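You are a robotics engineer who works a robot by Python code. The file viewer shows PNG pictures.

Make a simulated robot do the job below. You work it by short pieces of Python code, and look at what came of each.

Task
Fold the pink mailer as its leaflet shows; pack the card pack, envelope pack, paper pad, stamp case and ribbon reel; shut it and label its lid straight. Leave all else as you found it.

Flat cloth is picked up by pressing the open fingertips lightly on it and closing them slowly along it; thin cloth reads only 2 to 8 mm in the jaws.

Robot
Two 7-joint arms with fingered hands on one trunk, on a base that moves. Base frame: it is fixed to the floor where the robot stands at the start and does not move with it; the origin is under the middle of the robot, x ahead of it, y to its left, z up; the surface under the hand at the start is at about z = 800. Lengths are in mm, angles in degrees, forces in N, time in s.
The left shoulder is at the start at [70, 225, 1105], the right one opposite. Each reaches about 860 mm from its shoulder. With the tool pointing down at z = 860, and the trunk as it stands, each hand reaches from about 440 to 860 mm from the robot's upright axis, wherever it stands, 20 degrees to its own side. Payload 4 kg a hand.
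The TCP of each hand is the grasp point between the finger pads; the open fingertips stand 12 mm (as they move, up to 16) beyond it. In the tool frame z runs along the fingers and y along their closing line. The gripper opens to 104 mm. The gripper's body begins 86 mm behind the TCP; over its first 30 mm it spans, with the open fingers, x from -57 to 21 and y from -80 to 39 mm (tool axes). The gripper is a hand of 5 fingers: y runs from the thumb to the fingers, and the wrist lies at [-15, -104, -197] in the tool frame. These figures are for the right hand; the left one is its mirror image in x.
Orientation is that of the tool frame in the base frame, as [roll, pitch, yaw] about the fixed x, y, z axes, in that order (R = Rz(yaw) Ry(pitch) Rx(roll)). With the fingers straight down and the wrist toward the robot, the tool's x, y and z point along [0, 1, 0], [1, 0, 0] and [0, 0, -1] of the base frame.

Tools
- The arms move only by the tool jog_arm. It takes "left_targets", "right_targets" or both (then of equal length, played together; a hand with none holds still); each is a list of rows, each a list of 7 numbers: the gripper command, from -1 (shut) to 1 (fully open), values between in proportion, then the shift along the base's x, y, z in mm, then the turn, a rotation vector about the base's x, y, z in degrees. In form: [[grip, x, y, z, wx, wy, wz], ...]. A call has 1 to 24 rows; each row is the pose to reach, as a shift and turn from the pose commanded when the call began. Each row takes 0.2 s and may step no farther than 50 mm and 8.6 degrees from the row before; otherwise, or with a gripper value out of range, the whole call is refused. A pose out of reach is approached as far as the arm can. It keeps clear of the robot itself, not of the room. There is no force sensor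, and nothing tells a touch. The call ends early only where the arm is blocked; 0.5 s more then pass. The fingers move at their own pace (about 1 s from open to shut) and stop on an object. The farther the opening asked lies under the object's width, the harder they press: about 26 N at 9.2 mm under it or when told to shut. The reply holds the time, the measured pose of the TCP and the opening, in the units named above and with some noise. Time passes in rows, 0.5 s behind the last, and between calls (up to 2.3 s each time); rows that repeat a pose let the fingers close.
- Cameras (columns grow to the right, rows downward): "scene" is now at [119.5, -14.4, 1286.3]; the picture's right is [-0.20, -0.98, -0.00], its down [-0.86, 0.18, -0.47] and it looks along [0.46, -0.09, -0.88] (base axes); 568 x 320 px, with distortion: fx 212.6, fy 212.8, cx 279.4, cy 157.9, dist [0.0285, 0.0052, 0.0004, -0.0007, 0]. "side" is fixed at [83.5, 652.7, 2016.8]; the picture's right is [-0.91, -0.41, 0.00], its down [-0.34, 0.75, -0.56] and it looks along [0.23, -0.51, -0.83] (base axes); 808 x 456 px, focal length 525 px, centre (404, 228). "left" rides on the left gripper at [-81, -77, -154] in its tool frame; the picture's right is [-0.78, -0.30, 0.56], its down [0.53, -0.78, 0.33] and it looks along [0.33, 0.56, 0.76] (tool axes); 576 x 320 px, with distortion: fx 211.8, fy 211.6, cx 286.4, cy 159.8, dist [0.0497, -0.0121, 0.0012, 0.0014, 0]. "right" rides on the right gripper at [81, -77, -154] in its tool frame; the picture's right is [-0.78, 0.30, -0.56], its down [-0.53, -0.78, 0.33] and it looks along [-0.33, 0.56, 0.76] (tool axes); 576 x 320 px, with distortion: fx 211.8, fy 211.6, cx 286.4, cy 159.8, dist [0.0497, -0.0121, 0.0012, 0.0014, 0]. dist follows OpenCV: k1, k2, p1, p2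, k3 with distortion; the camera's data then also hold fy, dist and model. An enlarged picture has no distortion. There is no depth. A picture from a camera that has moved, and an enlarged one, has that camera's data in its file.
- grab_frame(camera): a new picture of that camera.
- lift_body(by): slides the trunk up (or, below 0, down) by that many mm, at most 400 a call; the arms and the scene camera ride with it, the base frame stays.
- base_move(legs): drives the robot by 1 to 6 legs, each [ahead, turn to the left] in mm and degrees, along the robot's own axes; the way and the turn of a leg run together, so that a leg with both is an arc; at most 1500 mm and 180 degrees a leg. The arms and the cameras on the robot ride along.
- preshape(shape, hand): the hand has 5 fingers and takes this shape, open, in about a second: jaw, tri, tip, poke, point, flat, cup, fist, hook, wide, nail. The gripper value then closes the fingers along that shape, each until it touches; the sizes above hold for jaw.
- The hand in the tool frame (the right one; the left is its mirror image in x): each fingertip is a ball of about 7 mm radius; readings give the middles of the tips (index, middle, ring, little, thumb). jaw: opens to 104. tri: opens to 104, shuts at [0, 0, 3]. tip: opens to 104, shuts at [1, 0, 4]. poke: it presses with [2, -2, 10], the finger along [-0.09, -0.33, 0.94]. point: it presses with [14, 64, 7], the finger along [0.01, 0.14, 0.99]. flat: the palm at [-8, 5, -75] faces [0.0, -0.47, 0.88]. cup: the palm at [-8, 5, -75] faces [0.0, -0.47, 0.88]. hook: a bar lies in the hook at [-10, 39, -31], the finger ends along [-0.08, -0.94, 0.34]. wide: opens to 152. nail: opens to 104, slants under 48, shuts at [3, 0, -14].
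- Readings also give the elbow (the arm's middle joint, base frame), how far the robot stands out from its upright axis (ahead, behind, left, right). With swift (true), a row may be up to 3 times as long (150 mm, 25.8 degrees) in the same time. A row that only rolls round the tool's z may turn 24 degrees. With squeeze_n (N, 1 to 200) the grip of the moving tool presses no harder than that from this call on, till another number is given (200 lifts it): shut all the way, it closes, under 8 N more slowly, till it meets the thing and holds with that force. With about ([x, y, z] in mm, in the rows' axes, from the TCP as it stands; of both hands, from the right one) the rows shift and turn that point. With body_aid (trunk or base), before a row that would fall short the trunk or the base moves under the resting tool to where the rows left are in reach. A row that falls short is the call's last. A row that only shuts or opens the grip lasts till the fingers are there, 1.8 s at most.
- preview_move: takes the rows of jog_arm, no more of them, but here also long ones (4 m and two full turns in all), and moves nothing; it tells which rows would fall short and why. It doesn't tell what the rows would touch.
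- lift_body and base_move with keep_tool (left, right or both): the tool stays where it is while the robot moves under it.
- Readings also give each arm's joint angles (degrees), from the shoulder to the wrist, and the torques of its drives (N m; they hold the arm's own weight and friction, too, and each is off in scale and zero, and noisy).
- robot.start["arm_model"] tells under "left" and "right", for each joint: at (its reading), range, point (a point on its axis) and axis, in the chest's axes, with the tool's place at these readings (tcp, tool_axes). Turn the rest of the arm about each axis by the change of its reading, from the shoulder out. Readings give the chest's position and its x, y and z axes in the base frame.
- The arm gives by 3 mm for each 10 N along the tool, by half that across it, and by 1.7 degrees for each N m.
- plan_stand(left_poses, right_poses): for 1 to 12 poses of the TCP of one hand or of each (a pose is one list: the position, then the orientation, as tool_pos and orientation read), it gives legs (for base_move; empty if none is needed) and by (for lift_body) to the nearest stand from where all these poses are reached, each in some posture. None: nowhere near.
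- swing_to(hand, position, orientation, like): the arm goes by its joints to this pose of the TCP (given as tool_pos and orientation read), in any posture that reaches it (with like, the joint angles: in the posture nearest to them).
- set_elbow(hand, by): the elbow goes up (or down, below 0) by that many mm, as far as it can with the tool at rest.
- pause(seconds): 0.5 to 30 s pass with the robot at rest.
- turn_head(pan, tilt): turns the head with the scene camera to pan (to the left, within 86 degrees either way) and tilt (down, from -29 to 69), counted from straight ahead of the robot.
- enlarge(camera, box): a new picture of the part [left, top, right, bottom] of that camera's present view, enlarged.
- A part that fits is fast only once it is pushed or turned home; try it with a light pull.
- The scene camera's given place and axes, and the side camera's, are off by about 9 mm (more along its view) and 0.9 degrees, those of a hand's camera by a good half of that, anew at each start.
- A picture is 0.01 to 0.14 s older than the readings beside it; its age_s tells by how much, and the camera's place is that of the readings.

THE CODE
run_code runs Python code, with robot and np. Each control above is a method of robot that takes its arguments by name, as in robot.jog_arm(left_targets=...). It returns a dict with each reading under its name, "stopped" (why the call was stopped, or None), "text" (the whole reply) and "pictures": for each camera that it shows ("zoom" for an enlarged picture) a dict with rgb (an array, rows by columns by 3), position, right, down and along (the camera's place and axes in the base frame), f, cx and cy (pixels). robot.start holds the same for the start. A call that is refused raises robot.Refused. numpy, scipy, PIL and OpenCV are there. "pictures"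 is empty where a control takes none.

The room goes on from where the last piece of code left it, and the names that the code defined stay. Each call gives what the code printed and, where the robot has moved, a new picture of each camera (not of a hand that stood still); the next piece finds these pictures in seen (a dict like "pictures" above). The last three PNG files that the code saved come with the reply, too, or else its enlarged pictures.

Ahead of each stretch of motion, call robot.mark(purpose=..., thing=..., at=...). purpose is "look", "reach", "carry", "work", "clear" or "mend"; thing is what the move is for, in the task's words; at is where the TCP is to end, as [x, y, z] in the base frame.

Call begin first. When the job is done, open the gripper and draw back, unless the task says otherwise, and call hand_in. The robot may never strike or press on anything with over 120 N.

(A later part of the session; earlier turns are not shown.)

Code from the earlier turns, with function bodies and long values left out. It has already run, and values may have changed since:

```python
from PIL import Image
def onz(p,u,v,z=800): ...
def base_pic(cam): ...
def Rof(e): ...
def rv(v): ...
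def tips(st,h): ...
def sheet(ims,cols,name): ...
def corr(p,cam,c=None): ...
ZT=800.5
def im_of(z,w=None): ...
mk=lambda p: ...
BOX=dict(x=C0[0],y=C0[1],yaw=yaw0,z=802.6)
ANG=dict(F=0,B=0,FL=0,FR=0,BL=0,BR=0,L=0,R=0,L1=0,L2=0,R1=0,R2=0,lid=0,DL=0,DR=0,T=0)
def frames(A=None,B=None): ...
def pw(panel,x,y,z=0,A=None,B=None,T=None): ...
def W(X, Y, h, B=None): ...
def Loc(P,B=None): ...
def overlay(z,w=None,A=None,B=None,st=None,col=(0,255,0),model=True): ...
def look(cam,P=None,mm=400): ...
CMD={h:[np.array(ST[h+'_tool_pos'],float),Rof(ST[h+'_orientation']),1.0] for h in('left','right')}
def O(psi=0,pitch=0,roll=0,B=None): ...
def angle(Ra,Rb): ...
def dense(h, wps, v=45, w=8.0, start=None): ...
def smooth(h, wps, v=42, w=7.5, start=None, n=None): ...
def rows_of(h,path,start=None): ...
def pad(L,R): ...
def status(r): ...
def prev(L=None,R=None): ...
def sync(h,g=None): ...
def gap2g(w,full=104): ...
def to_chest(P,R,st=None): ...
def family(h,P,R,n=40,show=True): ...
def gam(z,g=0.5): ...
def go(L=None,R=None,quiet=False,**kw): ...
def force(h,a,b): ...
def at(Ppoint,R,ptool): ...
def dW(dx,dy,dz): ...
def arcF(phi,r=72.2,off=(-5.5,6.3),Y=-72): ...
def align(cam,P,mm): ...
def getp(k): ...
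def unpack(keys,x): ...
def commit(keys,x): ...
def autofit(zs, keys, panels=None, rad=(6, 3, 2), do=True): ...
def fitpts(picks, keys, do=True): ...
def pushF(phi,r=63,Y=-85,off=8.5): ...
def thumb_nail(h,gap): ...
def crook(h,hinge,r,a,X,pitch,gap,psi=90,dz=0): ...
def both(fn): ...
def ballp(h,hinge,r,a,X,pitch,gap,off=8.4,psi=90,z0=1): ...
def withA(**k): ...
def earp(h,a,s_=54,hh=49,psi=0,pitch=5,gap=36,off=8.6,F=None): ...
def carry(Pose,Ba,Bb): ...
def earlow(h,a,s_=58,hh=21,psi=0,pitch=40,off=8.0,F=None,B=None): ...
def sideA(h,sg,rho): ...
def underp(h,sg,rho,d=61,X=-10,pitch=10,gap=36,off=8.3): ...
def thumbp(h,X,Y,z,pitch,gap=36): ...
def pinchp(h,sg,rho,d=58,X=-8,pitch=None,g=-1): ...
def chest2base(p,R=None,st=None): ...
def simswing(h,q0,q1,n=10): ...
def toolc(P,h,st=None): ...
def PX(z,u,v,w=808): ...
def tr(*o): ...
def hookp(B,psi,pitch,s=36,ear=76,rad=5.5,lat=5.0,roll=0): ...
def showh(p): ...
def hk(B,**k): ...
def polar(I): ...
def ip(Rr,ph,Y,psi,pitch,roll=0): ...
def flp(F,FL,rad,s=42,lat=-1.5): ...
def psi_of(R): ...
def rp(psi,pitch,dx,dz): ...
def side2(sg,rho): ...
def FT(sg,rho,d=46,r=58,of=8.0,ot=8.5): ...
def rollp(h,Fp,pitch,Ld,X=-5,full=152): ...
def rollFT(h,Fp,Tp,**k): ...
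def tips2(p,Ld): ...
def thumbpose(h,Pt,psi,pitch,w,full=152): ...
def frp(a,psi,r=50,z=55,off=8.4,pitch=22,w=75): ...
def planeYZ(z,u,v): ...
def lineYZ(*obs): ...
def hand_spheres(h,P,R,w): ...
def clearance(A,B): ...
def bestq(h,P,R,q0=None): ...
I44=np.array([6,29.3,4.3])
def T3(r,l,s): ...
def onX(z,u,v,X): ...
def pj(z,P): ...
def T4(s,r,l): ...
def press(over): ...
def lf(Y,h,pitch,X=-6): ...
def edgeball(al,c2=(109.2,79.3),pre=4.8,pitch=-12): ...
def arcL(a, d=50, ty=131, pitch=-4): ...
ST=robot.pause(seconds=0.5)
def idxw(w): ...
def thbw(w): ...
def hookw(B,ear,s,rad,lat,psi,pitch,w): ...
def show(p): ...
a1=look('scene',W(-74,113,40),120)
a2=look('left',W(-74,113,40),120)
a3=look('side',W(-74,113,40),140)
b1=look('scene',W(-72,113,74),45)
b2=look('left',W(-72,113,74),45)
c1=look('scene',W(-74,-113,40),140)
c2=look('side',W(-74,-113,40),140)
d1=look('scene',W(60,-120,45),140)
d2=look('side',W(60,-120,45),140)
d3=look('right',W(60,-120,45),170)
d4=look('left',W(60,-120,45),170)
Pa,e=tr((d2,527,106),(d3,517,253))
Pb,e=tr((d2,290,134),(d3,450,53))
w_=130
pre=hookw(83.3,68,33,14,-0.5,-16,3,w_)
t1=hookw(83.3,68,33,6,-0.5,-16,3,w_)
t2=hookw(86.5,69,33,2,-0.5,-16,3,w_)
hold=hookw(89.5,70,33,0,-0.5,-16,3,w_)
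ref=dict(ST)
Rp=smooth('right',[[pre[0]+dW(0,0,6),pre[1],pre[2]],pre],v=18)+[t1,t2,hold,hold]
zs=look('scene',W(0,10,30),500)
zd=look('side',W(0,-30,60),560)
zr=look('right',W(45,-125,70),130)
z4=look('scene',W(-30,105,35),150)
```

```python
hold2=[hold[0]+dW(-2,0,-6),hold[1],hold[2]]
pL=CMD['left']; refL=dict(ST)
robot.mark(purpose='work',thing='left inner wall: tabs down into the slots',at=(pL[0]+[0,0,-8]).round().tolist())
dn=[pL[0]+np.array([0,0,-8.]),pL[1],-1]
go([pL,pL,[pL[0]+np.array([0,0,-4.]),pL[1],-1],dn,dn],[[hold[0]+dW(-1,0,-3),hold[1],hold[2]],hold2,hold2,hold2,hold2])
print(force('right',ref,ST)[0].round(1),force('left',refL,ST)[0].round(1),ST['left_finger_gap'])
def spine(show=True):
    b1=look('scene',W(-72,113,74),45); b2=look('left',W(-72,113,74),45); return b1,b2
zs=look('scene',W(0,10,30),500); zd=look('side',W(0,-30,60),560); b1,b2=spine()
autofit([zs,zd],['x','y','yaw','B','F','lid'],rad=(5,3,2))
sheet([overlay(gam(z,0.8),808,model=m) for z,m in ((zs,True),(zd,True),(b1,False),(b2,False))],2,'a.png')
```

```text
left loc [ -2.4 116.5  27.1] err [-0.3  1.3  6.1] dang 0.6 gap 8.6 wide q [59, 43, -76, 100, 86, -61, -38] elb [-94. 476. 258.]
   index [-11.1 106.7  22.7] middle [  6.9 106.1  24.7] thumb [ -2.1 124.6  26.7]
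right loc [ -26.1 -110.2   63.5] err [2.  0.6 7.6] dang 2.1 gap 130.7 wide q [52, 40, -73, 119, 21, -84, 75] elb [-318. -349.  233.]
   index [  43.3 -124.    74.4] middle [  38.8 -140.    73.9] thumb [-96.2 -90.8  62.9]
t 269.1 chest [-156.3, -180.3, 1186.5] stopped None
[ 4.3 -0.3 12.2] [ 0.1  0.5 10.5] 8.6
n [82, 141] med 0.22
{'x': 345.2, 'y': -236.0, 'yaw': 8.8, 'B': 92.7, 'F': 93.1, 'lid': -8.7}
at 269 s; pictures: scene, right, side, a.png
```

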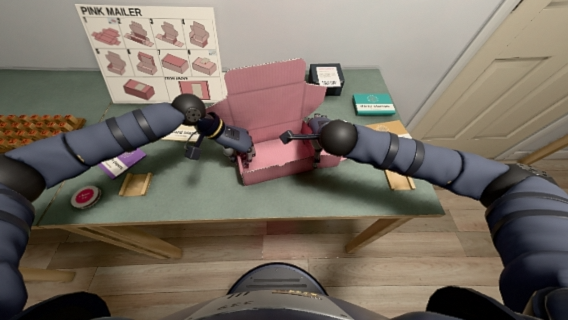

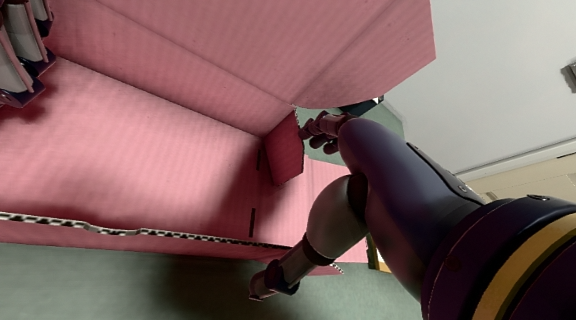

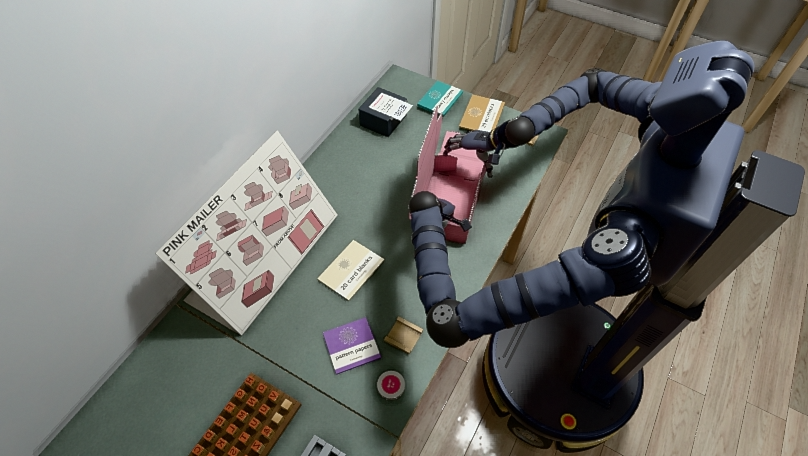

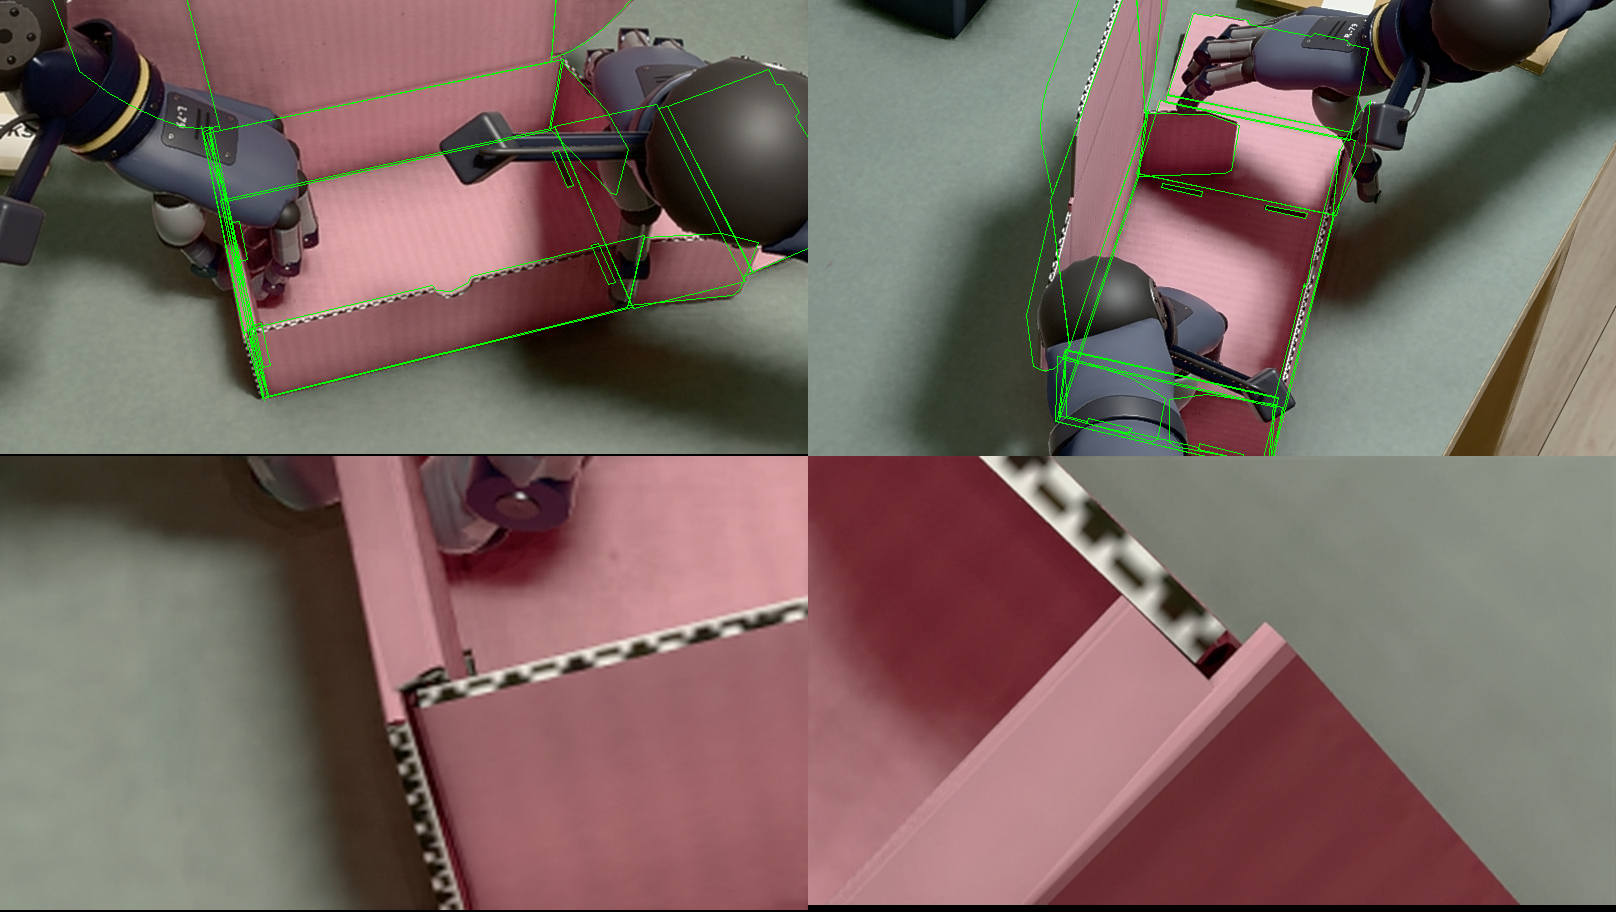

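```python
ANG.update(B=91.5,lid=0,F=91.5)
dn2=[dn[0]+np.array([0,0,-1.]),dn[1],-1]
go([dn2,dn2,dn2],None,squeeze_n=6)
print(force('right',ref,ST)[0].round(1),force('left',refL,ST)[0].round(1),ST['left_finger_gap'],[Loc(p).round(1).tolist() for p in tips(ST,'left')])
b1,b2=spine(); z4=look('scene',W(-30,105,35),110); z5=look('side',W(-40,110,50),130)
sheet([overlay(gam(z,0.8),808,model=False) for z in (b1,b2,z4,z5)],2,'a.png')
```

```text
left loc [ -2.5 112.9  24.5] err [-2.  -1.5  4.5] dang 0.6 gap 9.0 wide q [59, 43, -76, 100, 86, -61, -39] elb [-93. 477. 259.]
   index [ -9.9 101.8  19.3] middle [  6.8 102.5  22. ] thumb [ -0.2 122.5  23.4]
right loc [ -24.9 -111.2   63.7] err [1.6 0.4 7.8] dang 2.1 gap 129.5 wide q [52, 40, -73, 119, 21, -84, 75] elb [-317. -349.  230.]
   index [  45.  -124.8   75.1] middle [  39.9 -141.2   74.1] thumb [-95.  -91.7  63.1]
t 270.3 chest [-156.2, -180.6, 1186.3] stopped None
[ 3.2  0.  13. ] [-0.7 -0.3  8.1] 9.0 [[-9.9, 101.8, 19.3], [6.8, 102.5, 22.0], [22.2, 100.7, 24.3], [35.5, 93.7, 36.1], [-0.2, 122.5, 23.4]]
at 270 s; pictures: scene, side, a.png
```

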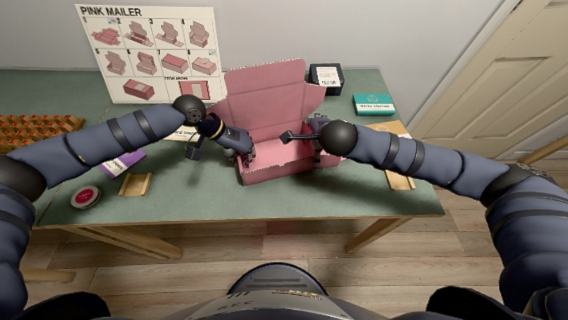

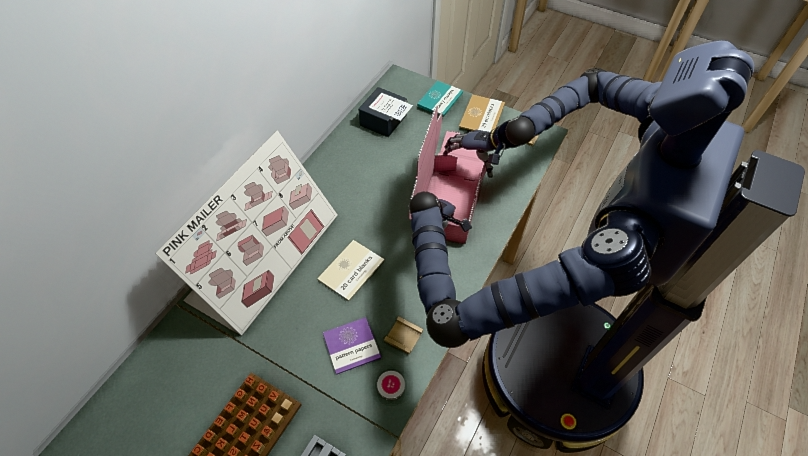

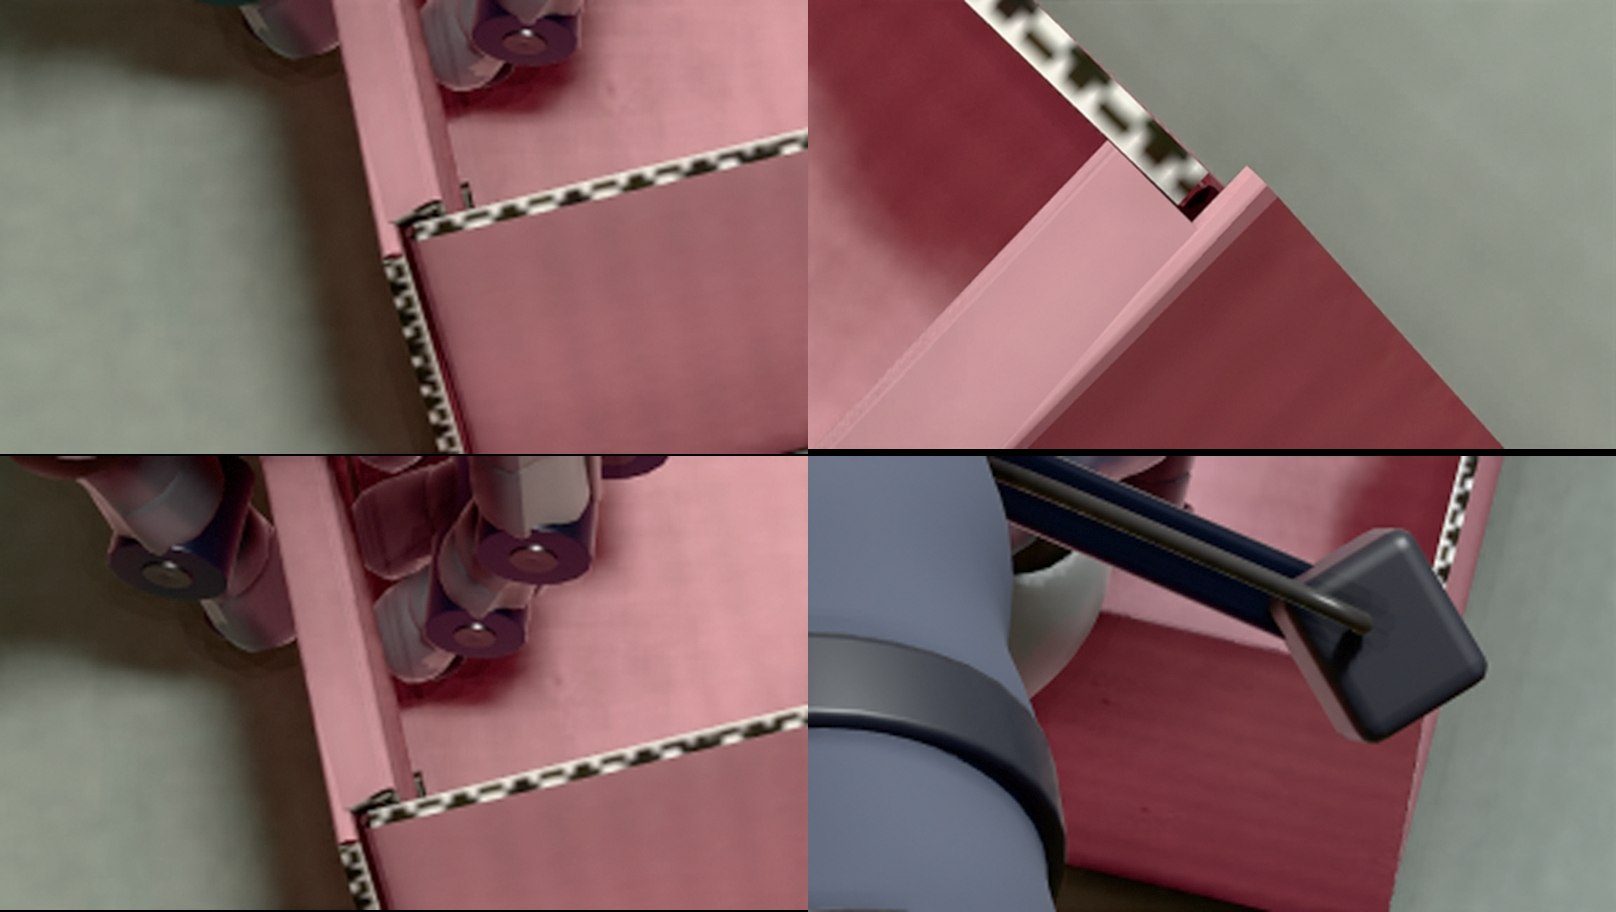

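```python
def sp(o_in,o_out):
    Pi=Loc(tr(*o_in)[0]); Po=Loc(tr(*o_out)[0]); d=Pi-Po; print(Pi.round(1),Po.round(1),'len',np.linalg.norm(d[1:]).round(1),'theta1',(90-np.degrees(np.arctan2(d[2],-d[1]))).round(1))
sp(((b1,441,202),(b2,1110-808,143)),((b1,397,221),(b2,1194-808,222)))
e1=look('scene',W(-72,112,76),22); e2=look('left',W(-72,112,76),22); e3=look('right',W(-20,105,20),150)
sheet([overlay(gam(z,0.8),808,model=False) for z in (e1,e2,e3)],2,'a.png')
print(Loc(e1['position']),Loc(e2['position']),Loc(e3['position']))
```

```text
[-71.4 108.3  80.4] [-71.3 114.   77.8] len 6.3 theta1 65.9
[-368.3    92.41  583.83] [-70.18 190.42 185.2 ] [-94.55  -5.82 215.53]
at 270 s; pictures: a.png
```

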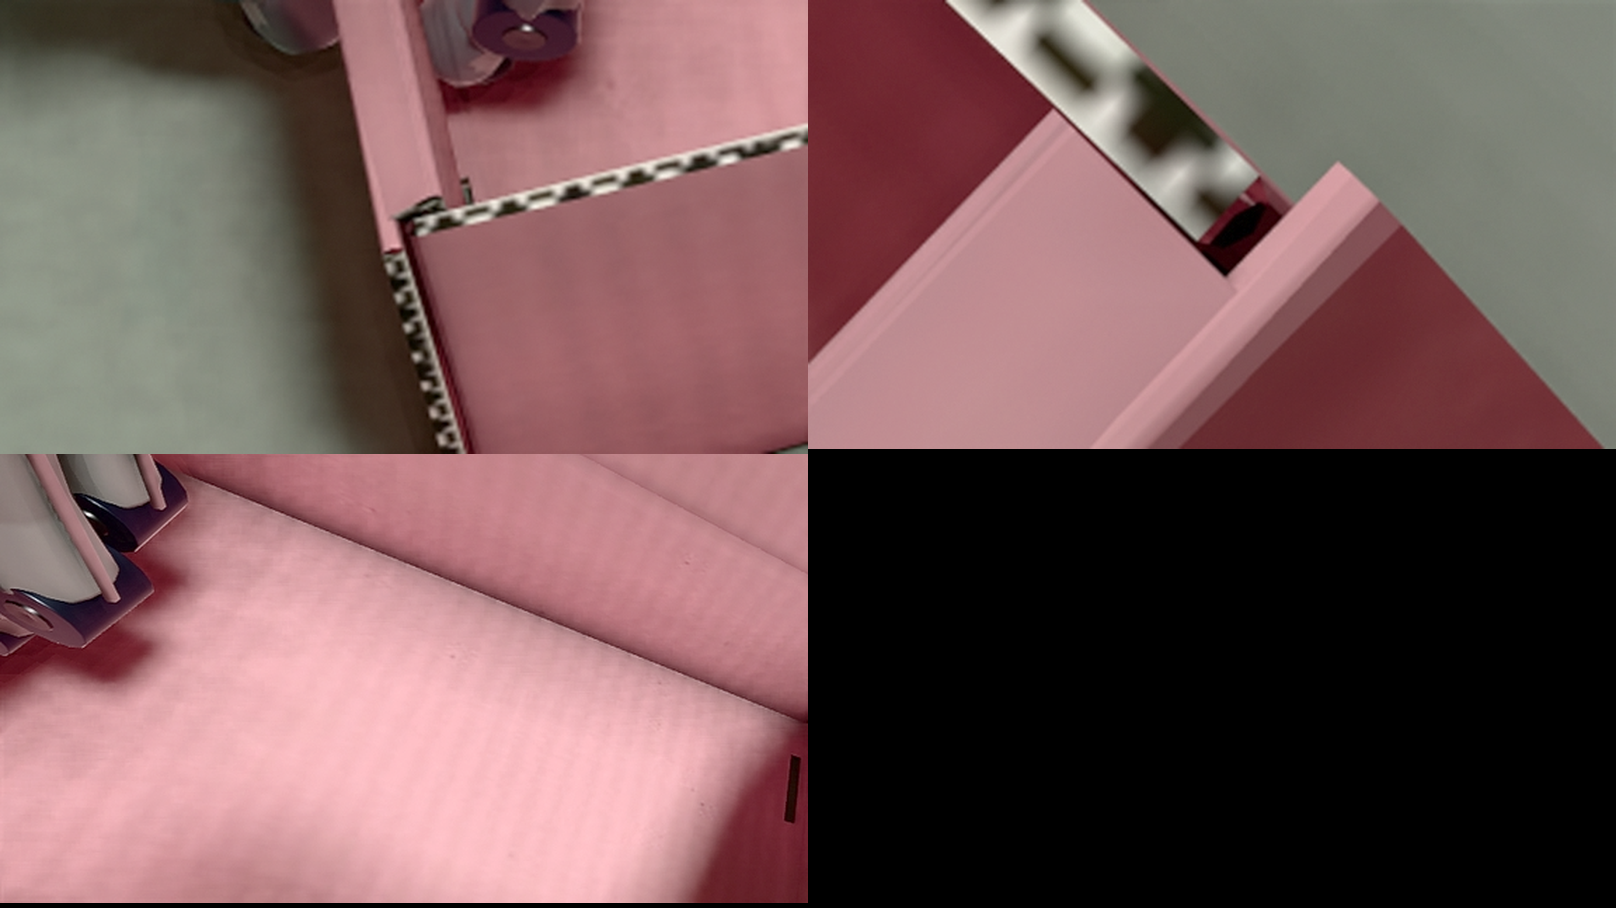

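```python
p=CMD['left']
Lp=[p]+[[p[0]+np.array([0,0,-z]),p[1],-1] for z in (6,12,17,17)]
go(Lp,None,squeeze_n=200)
print(force('right',ref,ST)[0].round(1),force('left',refL,ST)[0].round(1),ST['left_finger_gap'],[Loc(p).round(1).tolist() for p in tips(ST,'left')])
b1,b2=spine(); z4=look('scene',W(-30,105,35),110); z5=look('side',W(-40,110,50),130)
sheet([overlay(gam(z,0.8),808,model=False) for z in (b1,b2,z4,z5)],2,'a.png')
```

```text
left loc [ -0.9 114.1  18.3] err [-0.4 -0.4 15.3] dang 0.8 gap 8.9 wide q [58, 42, -76, 98, 86, -60, -40] elb [-94. 472. 255.]
   index [ -8.1 104.3  14.3] middle [  8.3 103.6  15.9] thumb [ -1.6 122.9  17.5]
right loc [ -25.8 -109.4   64.7] err [0.8 2.1 8.8] dang 2.0 gap 130.0 wide q [52, 40, -73, 119, 21, -84, 75] elb [-319. -348.  227.]
   index [  44.2 -123.    76. ] middle [  39.1 -139.3   75. ] thumb [-95.9 -90.1  64.3]
t 271.6 chest [-158.7, -178.8, 1186.5] stopped None
[ 3.9  0.2 12.1] [-1.6  5.2 24.4] 8.9 [[-8.1, 104.3, 14.3], [8.3, 103.6, 15.9], [23.7, 101.7, 18.3], [36.9, 94.6, 30.2], [-1.6, 122.9, 17.5]]
at 272 s; pictures: scene, left, side, a.png
```

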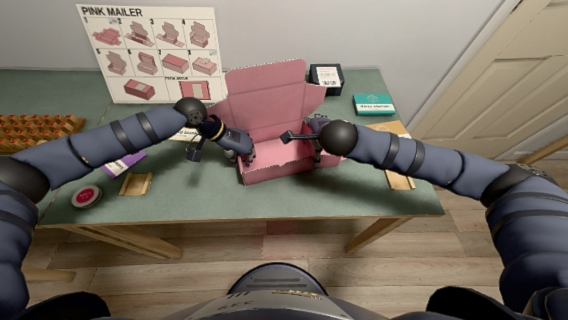

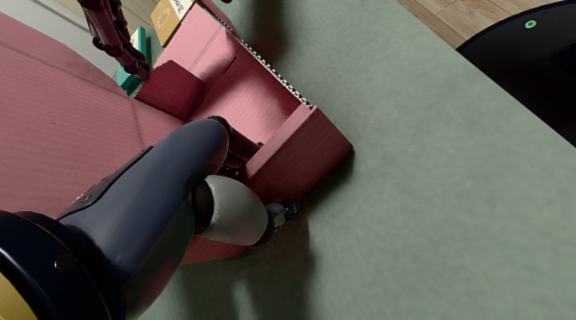

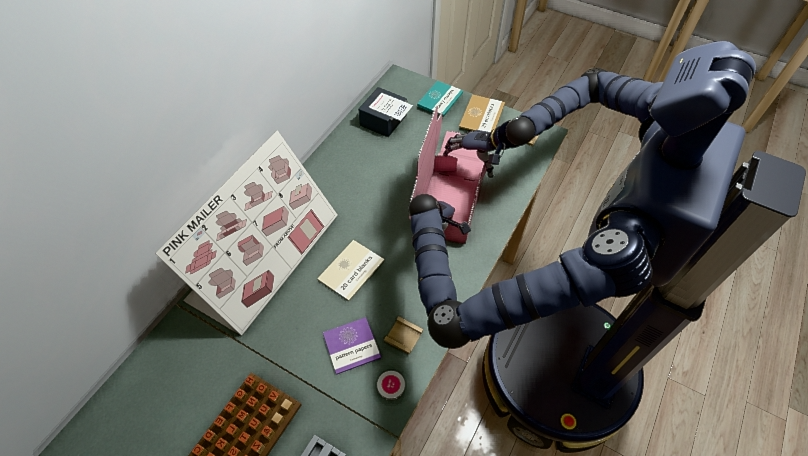

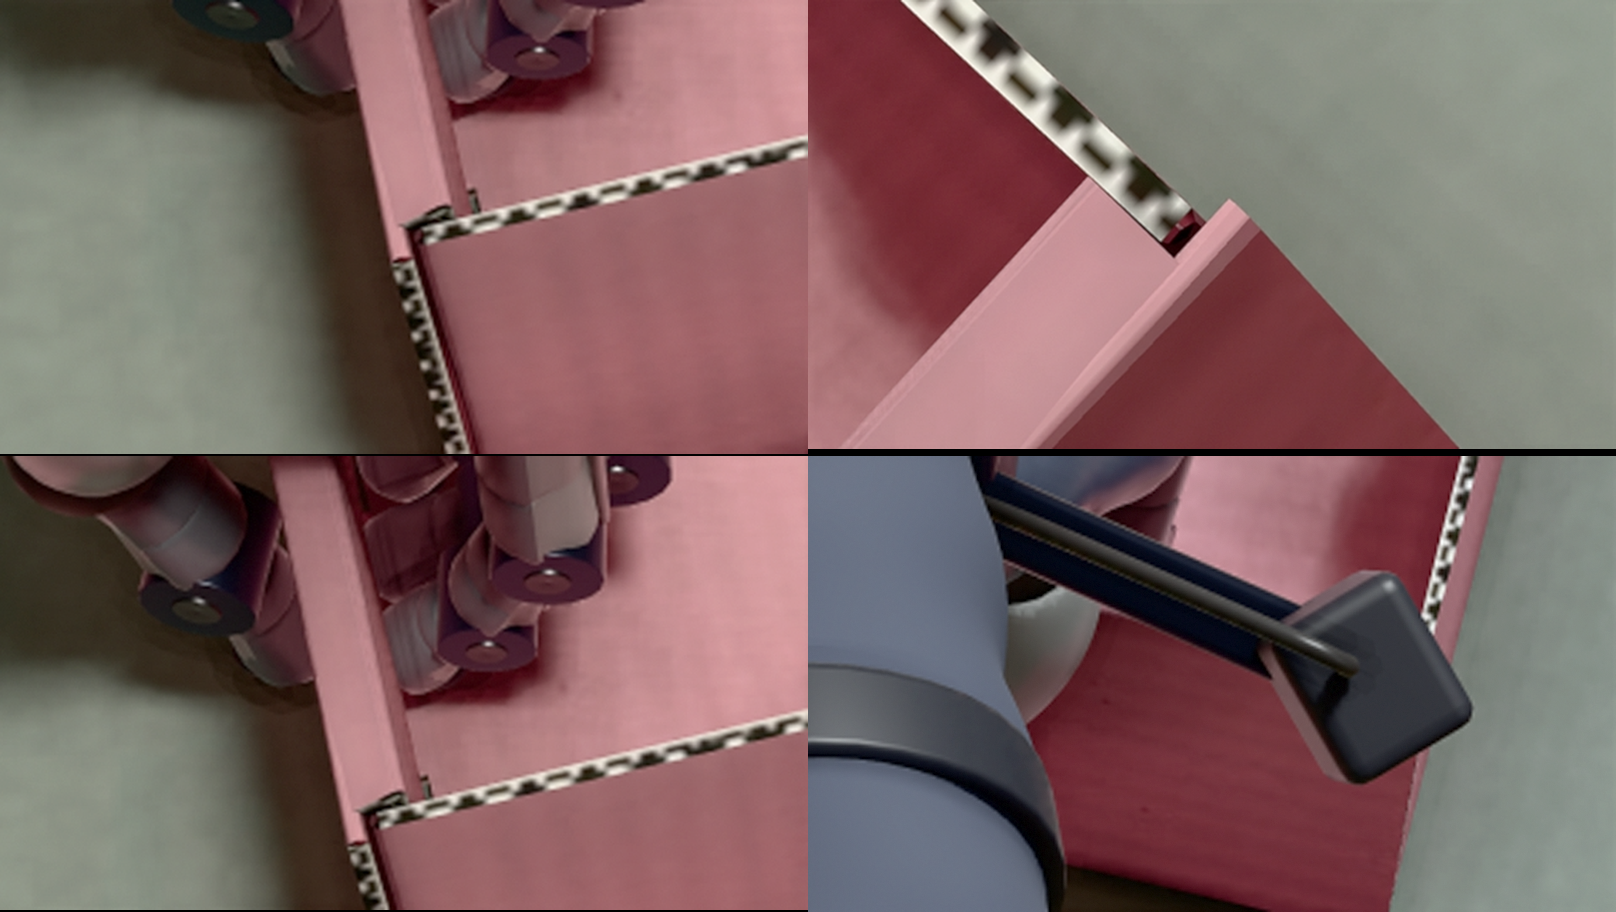

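```python
pR=CMD['right']; Ic=pR[0]+pR[1]@idxw(130)
def rolled(a):
    ax=rv([0,0,BOX['yaw']])@np.array([1,0,0.]); R=rv(ax*a)@pR[1]; return [at(Ic,R,idxw(130)),R,pR[2]]
for a in (0,12,18):
    p=rolled(a); C=p[0]+p[1]@np.array([81,-77,-154.]); Rt=p[1]
    v=(W(-39,108,3)-C)@Rt; print(a,Loc(C).round(),'u',286+212*(v@[-0.78,0.30,-0.56])/(v@[-0.33,0.56,0.76]),'v',160+212*(v@[-0.53,-0.78,0.33])/(v@[-0.33,0.56,0.76]))
Rp=[rolled(a) for a in (4,8,12,15,15)]
r=prev(None,Rp)
robot.mark(purpose='look',thing='tabs of the left inner wall',at=Rp[-1][0].round().tolist())
p=CMD['left']; easeL=[p[0]+np.array([0,0,13.]),p[1],-1]
if not any('short' in k for k in r): go([[p[0]+np.array([0,0,7.]),p[1],-1],easeL],Rp)
print(force('right',ref,ST)[0].round(1),force('left',refL,ST)[0].round(1),ST['left_finger_gap'])
z1=look('right',W(-39,108,5),90); z2=look('right',W(-20,105,35),200); z3=look('right',W(45,-125,70),130); z4=look('right',W(-68,110,76),60)
sheet([overlay(gam(z,0.7),808,model=False) for z in (z1,z2,z3,z4)],2,'a.png')
```

```text
0 [-86. -10. 206.] u -109.65205041613865 v 157.11868367864685
12 [-86. -42. 227.] u -17.033283175743065 v 188.9109311855757
18 [-86. -59. 234.] u 17.886404081485296 v 199.4583577018584
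every row is in reach
right fingertips at the last pose, as now bent (base frame): [[408.0, -353.0, 865.0], [406.0, -369.0, 860.0], [405.0, -386.0, 860.0], [398.0, -405.0, 875.0], [264.0, -340.0, 868.0]]
left loc [ -0.7 114.   18. ] err [-0.2 -0.5  2. ] dang 0.4 gap 7.1 wide q [59, 43, -77, 99, 86, -60, -40] elb [-91. 477. 259.]
   index [ -7.6 104.   13.4] middle [  8.3 102.7  14.5] thumb [ -1.4 122.8  17.2]
right loc [ -26.  -108.8   58.4] err [ 0.6  0.6 -1.4] dang 0.2 gap 130.7 wide q [49, 46, -68, 118, 32, -69, 76] elb [-348. -365.  234.]
   index [  44.5 -124.5   64.3] middle [  39.2 -139.8   58.3] thumb [-96.1 -90.5  65.3]
t 273.6 chest [-154.4, -179.8, 1189.0] stopped None
[ 1.  -0.8 -0.1] [0.6 0.9 4.7] 7.1
at 274 s; pictures: scene, right, side, a.png
```

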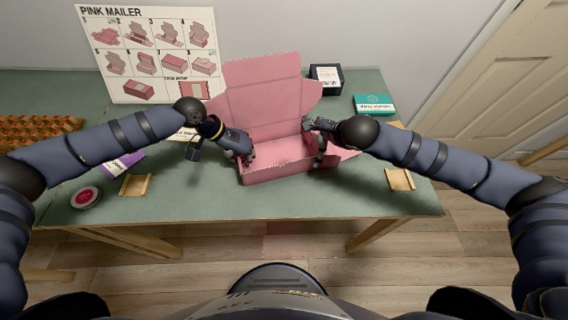

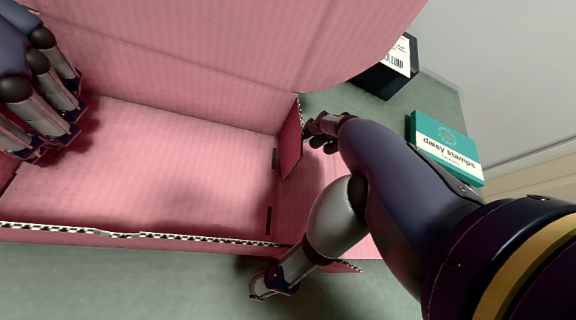

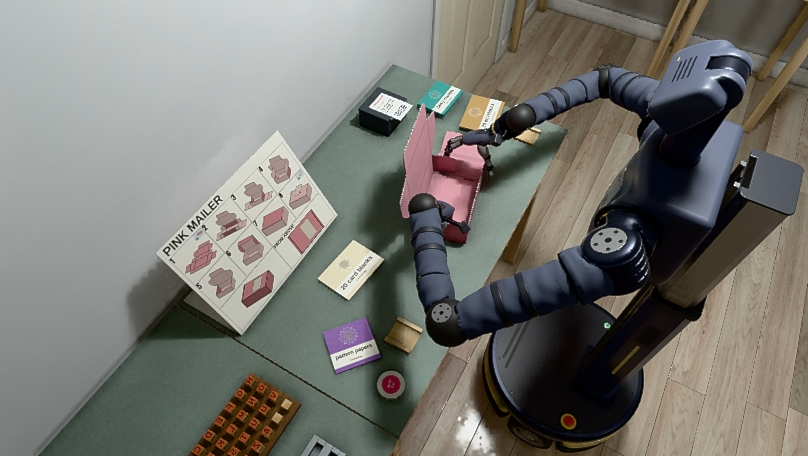

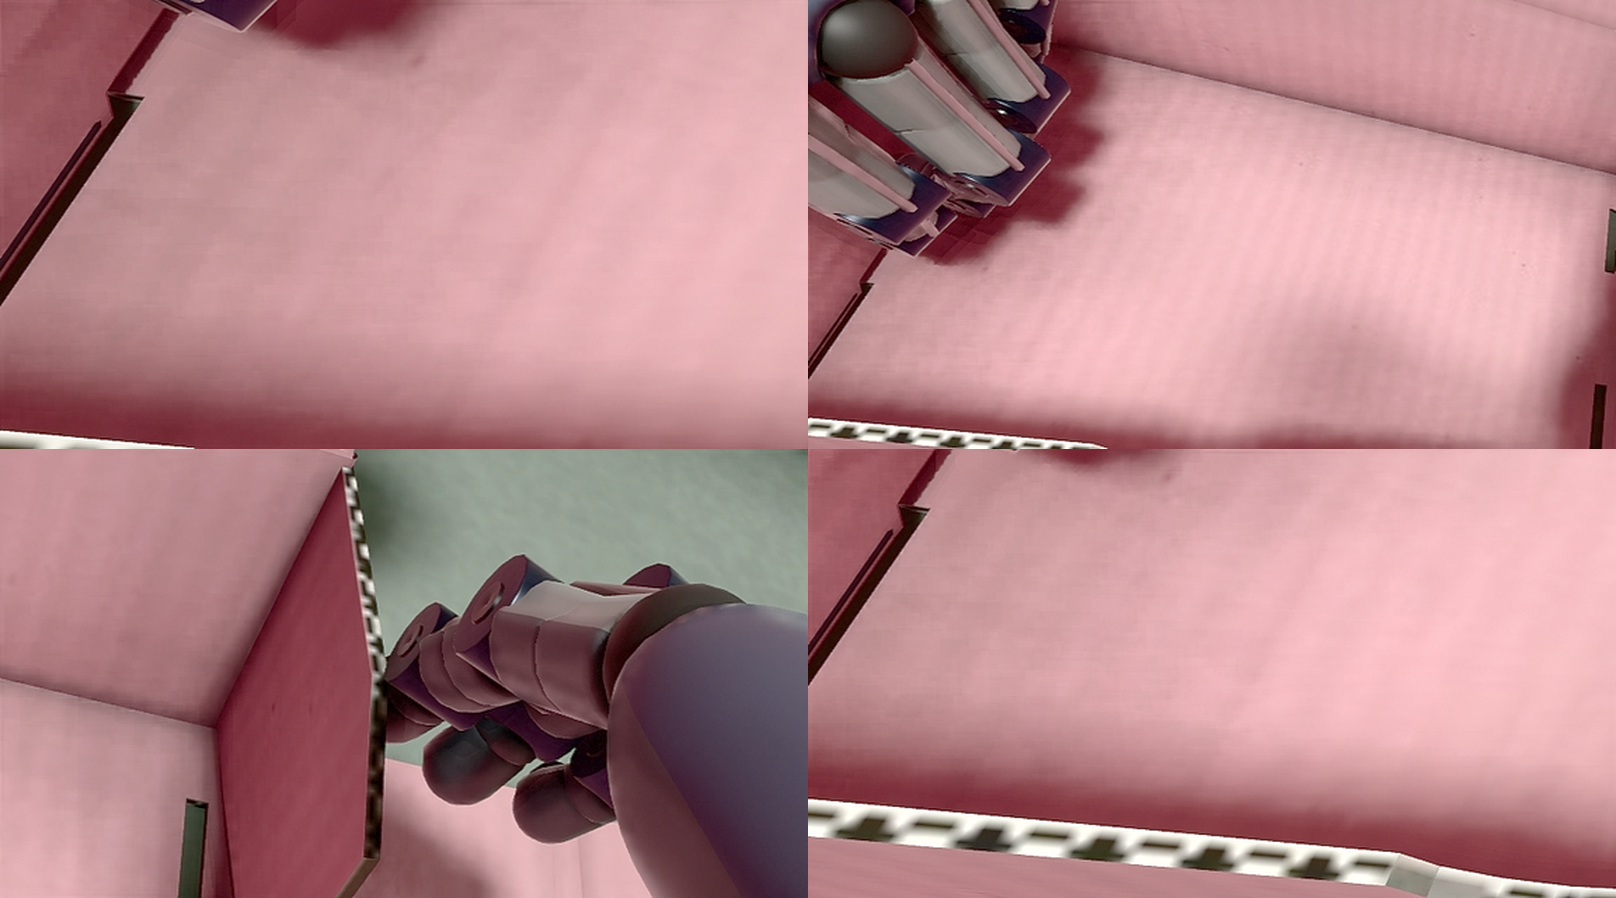

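```python
bp=base_pic('right')
r=robot.enlarge(camera='right',box=[0,155,64,225]); z=r['pictures']['zoom']; zc=corr(z,'right')
print(z['rgb'].shape)
I=im_of(gam(z,0.55)); I=I.resize((I.width*2,I.height*2),Image.LANCZOS) if I.width<600 else I; I.save('a.png'); print(I.size)
```

```text
(320, 576, 3)
(1152, 640)
at 274 s; pictures: a.png
```

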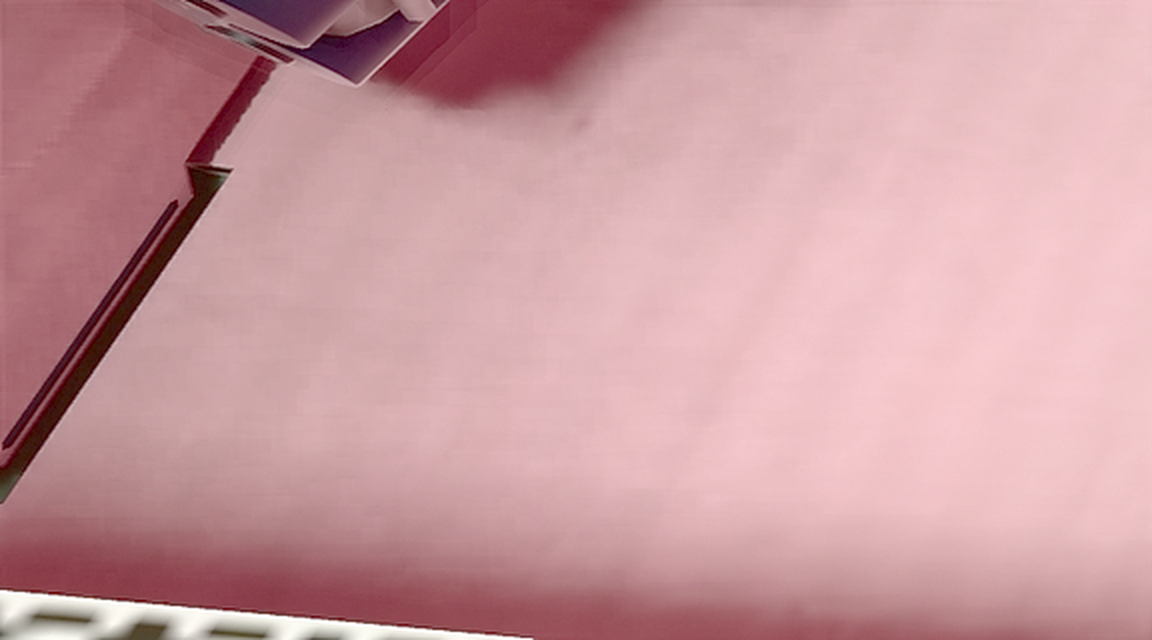

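```python
def fl(u,v,h=2.1):
    o,d=planeYZ(zc,u/2,v/2) if False else (None,None)
    return Loc(onz(zc,(u+.5)/2-.5,(v+.5)/2-.5,ZT+h)).round(2)
for nm,p in dict(slot_far_in=(232,170),slot_near_in=(2,502),slot_far_left=(190,166),tip_far=(193,194),tip_near=(8,462),bead_far=(175,204),bead_near=(6,445),foot=(187,163),foot2=(257,58),shadow=(212,162)).items(): print(nm,fl(*p))
C=Loc(zc['position']); print(C,(108-C[1])/(C[2]-2))
s1=look('scene',W(-40,109,20),20)
r=robot.enlarge(camera='scene',box=None) if False else None
sheet([overlay(gam(s1,0.6),1300,model=False)],1,'a.png')
```

```text
slot_far_in [-22.23 107.51   2.1 ]
slot_near_in [-52.95 107.63   2.1 ]
slot_far_left [-22.4  110.41   2.1 ]
tip_far [-24.91 108.96   2.1 ]
tip_near [-49.7  108.92   2.1 ]
bead_far [-26.03 109.67   2.1 ]
bead_near [-48.34 109.75   2.1 ]
foot [-22.16 110.74   2.1 ]
foot2 [-11.39 110.97   2.1 ]
shadow [-21.75 109.17   2.1 ]
[-90.68 -49.58 234.11] 0.6788821832403173
at 274 s; pictures: a.png
```

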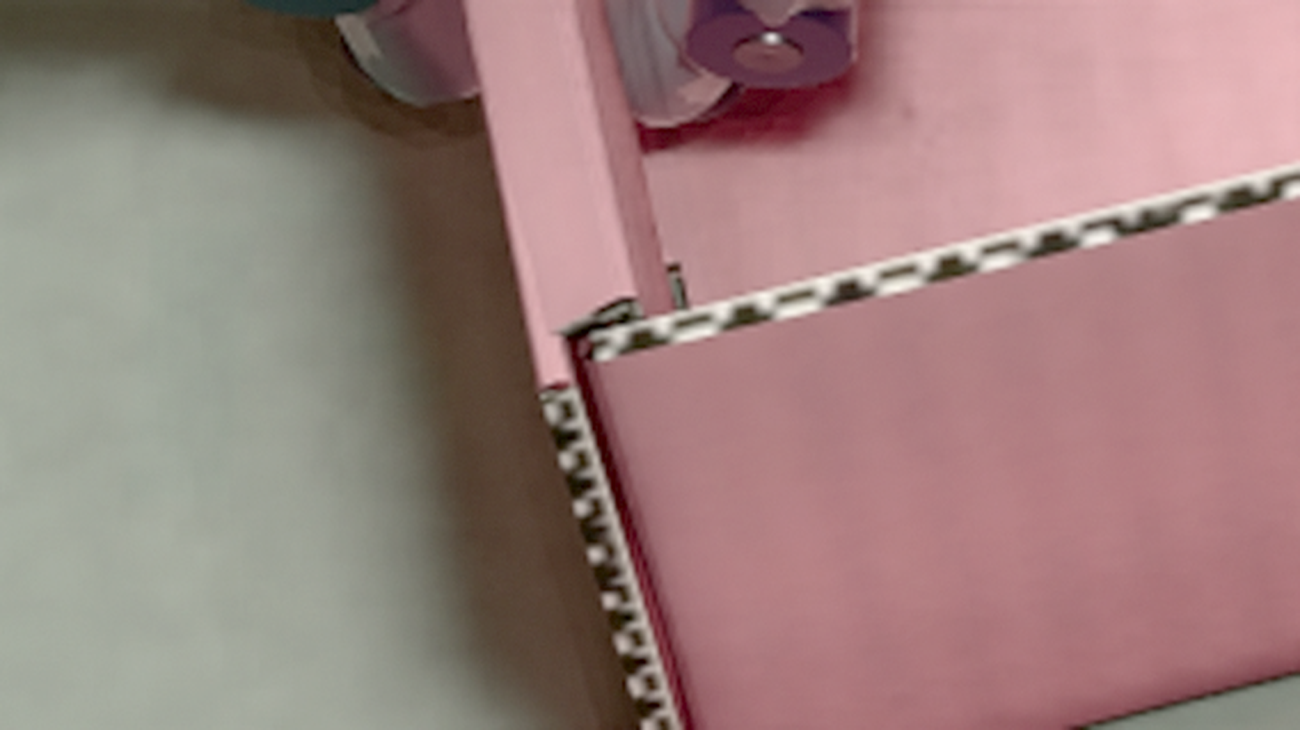

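```python
zs=look('scene',W(0,10,30),500); zd=look('side',W(0,-30,60),560)
ANG.update(B=84,lid=0,BR=78)
autofit([zs,zd],['x','y','yaw','B','F','lid'],rad=(6,3,2))
b1,b2=spine()
sheet([overlay(gam(z,0.8),808,st=ST,model=m) for z,m in ((zs,True),(zd,True),(b1,True),(b2,True))],2,'a.png')
LS=hand_spheres('left',np.array(ST['left_tool_pos']),Rof(ST['left_orientation']),8)
def ridge(Y,h,X=-55,psi=8,pitch=10,w=44):
    R=O(psi,pitch); return [at(W(X,Y,h),R,I44),R,gap2g(w,152)]
for psi in (-10,0,8,20):
  for pitch in (10,20):
    p=ridge(110.5,86,psi=psi,pitch=pitch); print(psi,pitch,clearance(LS,hand_spheres('right',p[0],p[1],44)),Loc(p[0]+p[1]@np.array([81,-77,-154.])).round())
```

```text
n [93, 155] med 0.24
{'x': 345.0, 'y': -234.5, 'yaw': 8.7, 'B': 84.2, 'F': 93.1, 'lid': -1.4}
-10 10 (np.float64(21.7), 52, 10) [-172.  207.  223.]
-10 20 (np.float64(25.2), 52, 9) [-194.  211.  198.]
0 10 (np.float64(18.8), 52, 10) [-187.  186.  223.]
0 20 (np.float64(21.4), 7, 16) [-209.  185.  198.]
8 10 (np.float64(16.1), 7, 16) [-196.  166.  223.]
8 20 (np.float64(16.8), 7, 16) [-218.  163.  198.]
20 10 (np.float64(9.3), 7, 16) [-205.  136.  223.]
20 20 (np.float64(10.0), 7, 16) [-225.  128.  198.]
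at 274 s; pictures: a.png
```

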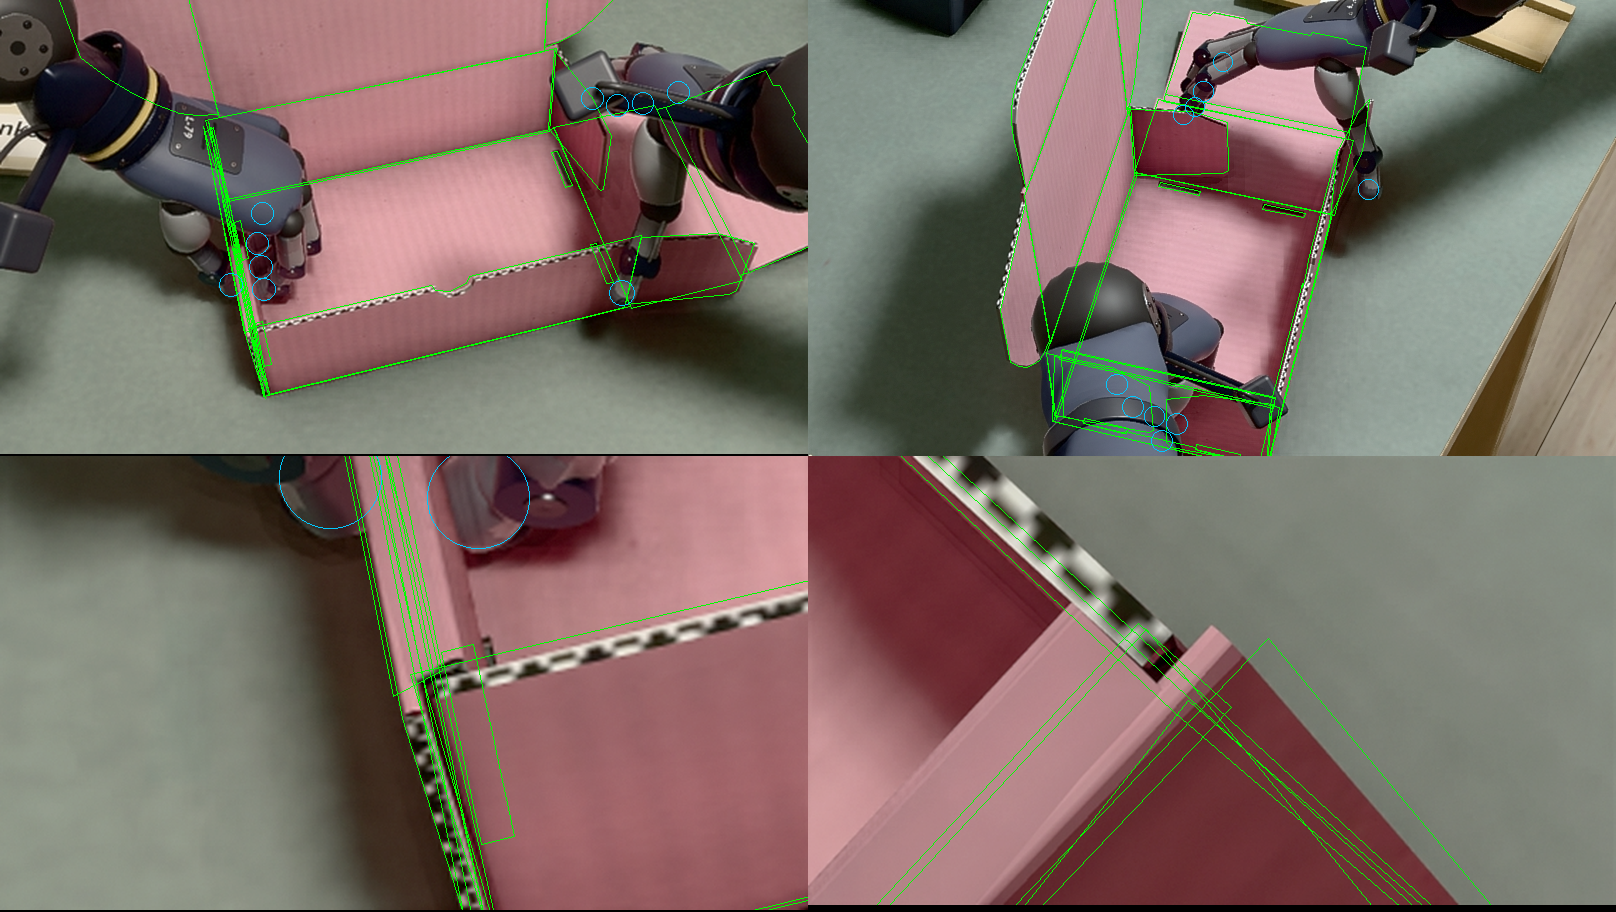

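```python
BOX.update(x=345.6,y=-237.3,yaw=8.8); ANG.update(F=91.5)
hov=ridge(110.5,95,psi=4,pitch=12)
p0=CMD['right']
robot.mark(purpose='reach',thing='left spine of the mailer',at=hov[0].round().tolist())
Rp=smooth('right',[[p0[0]+dW(-3,-4,34),O(-14,5,6),p0[2]],[W(-55,-40,122),O(-6,9),gap2g(85,152)],[hov[0]+dW(-4,-22,16),O(3,12),hov[2]],hov],v=40)+[hov]
print([clearance(LS,hand_spheres('right',p[0],p[1],(p[2]+1)*76))[0] for p in Rp])
for p in Rp: show(p)
r=prev(None,Rp)
if not any('short' in k for k in r): go(None,Rp)
z1=look('right',W(-70,112,76),45); z2=look('left',W(-60,112,80),50); z3=look('side',W(-60,112,80),80); z4=look('right',W(-65,112,50),130)
sheet([overlay(gam(z,0.7),808,st=ST,model=False) for z in (z1,z2,z3,z4)],2,'a.png')
```

```text
[np.float64(166.8), np.float64(168.1), np.float64(130.3), np.float64(93.8), np.float64(61.0), np.float64(34.6), np.float64(24.5), np.float64(18.3), np.float64(18.3)]
[ -28.4 -112.1   83.5] idx [  41.7 -125.7   94.1] thb [-99.2 -94.   86.3]
[ -32.3 -106.9  101.4] idx [  33.9 -115.8  111.4] thb [-99.  -92.2  97.4]
[-44.7 -71.7 116.8] idx [ 12.5 -74.6 121.9] thb [-101.5  -62.5  107. ]
[-57.3 -33.  122. ] idx [ -9.  -31.7 125.7] thb [-105.1  -28.1  111.5]
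[-70.9   2.6 120.4] idx [-28.6   6.4 123.8] thb [-112.9    5.   110.3]
[-83.7  38.8 116.7] idx [-47.5  44.6 119.6] thb [-119.7   39.3  107. ]
[-88.8  72.8 110.9] idx [-58.7  80.  113.1] thb [-118.8   71.9  101.8]
[-84.1 102.5  93.1] idx [-55.6 110.4  95.2] thb [-112.6  100.8   84.2]
[-84.1 102.5  93.1] idx [-55.6 110.4  95.2] thb [-112.6  100.8   84.2]
every row is in reach
right fingertips at the last pose, as now bent (base frame): [[313.0, -128.0, 914.0], [317.0, -144.0, 912.0], [321.0, -161.0, 917.0], [317.0, -177.0, 935.0], [177.0, -165.0, 884.0]]
left loc [ -1.1 115.3  17.9] err [-0.3 -0.5  1.9] dang 0.4 gap 7.0 wide q [59, 43, -77, 99, 86, -60, -40] elb [-91. 477. 260.]
   index [ -7.9 105.3  13.3] middle [  7.7 105.1  14.6] thumb [ -1.8 124.1  17.1]
right loc [-85.  104.1  94.5] err [-0.9  1.7  1.4] dang 0.2 gap 43.7 wide q [54, 13, -87, 125, 8, -98, 77] elb [-236. -224.  200.]
   index [-56.7 112.1  97.1] middle [-54.7  95.3  96.8] thumb [-112.9  102.    85.7]
t 276.5 chest [-154.1, -180.0, 1186.3] stopped None
at 277 s; pictures: scene, right, side, a.png
```

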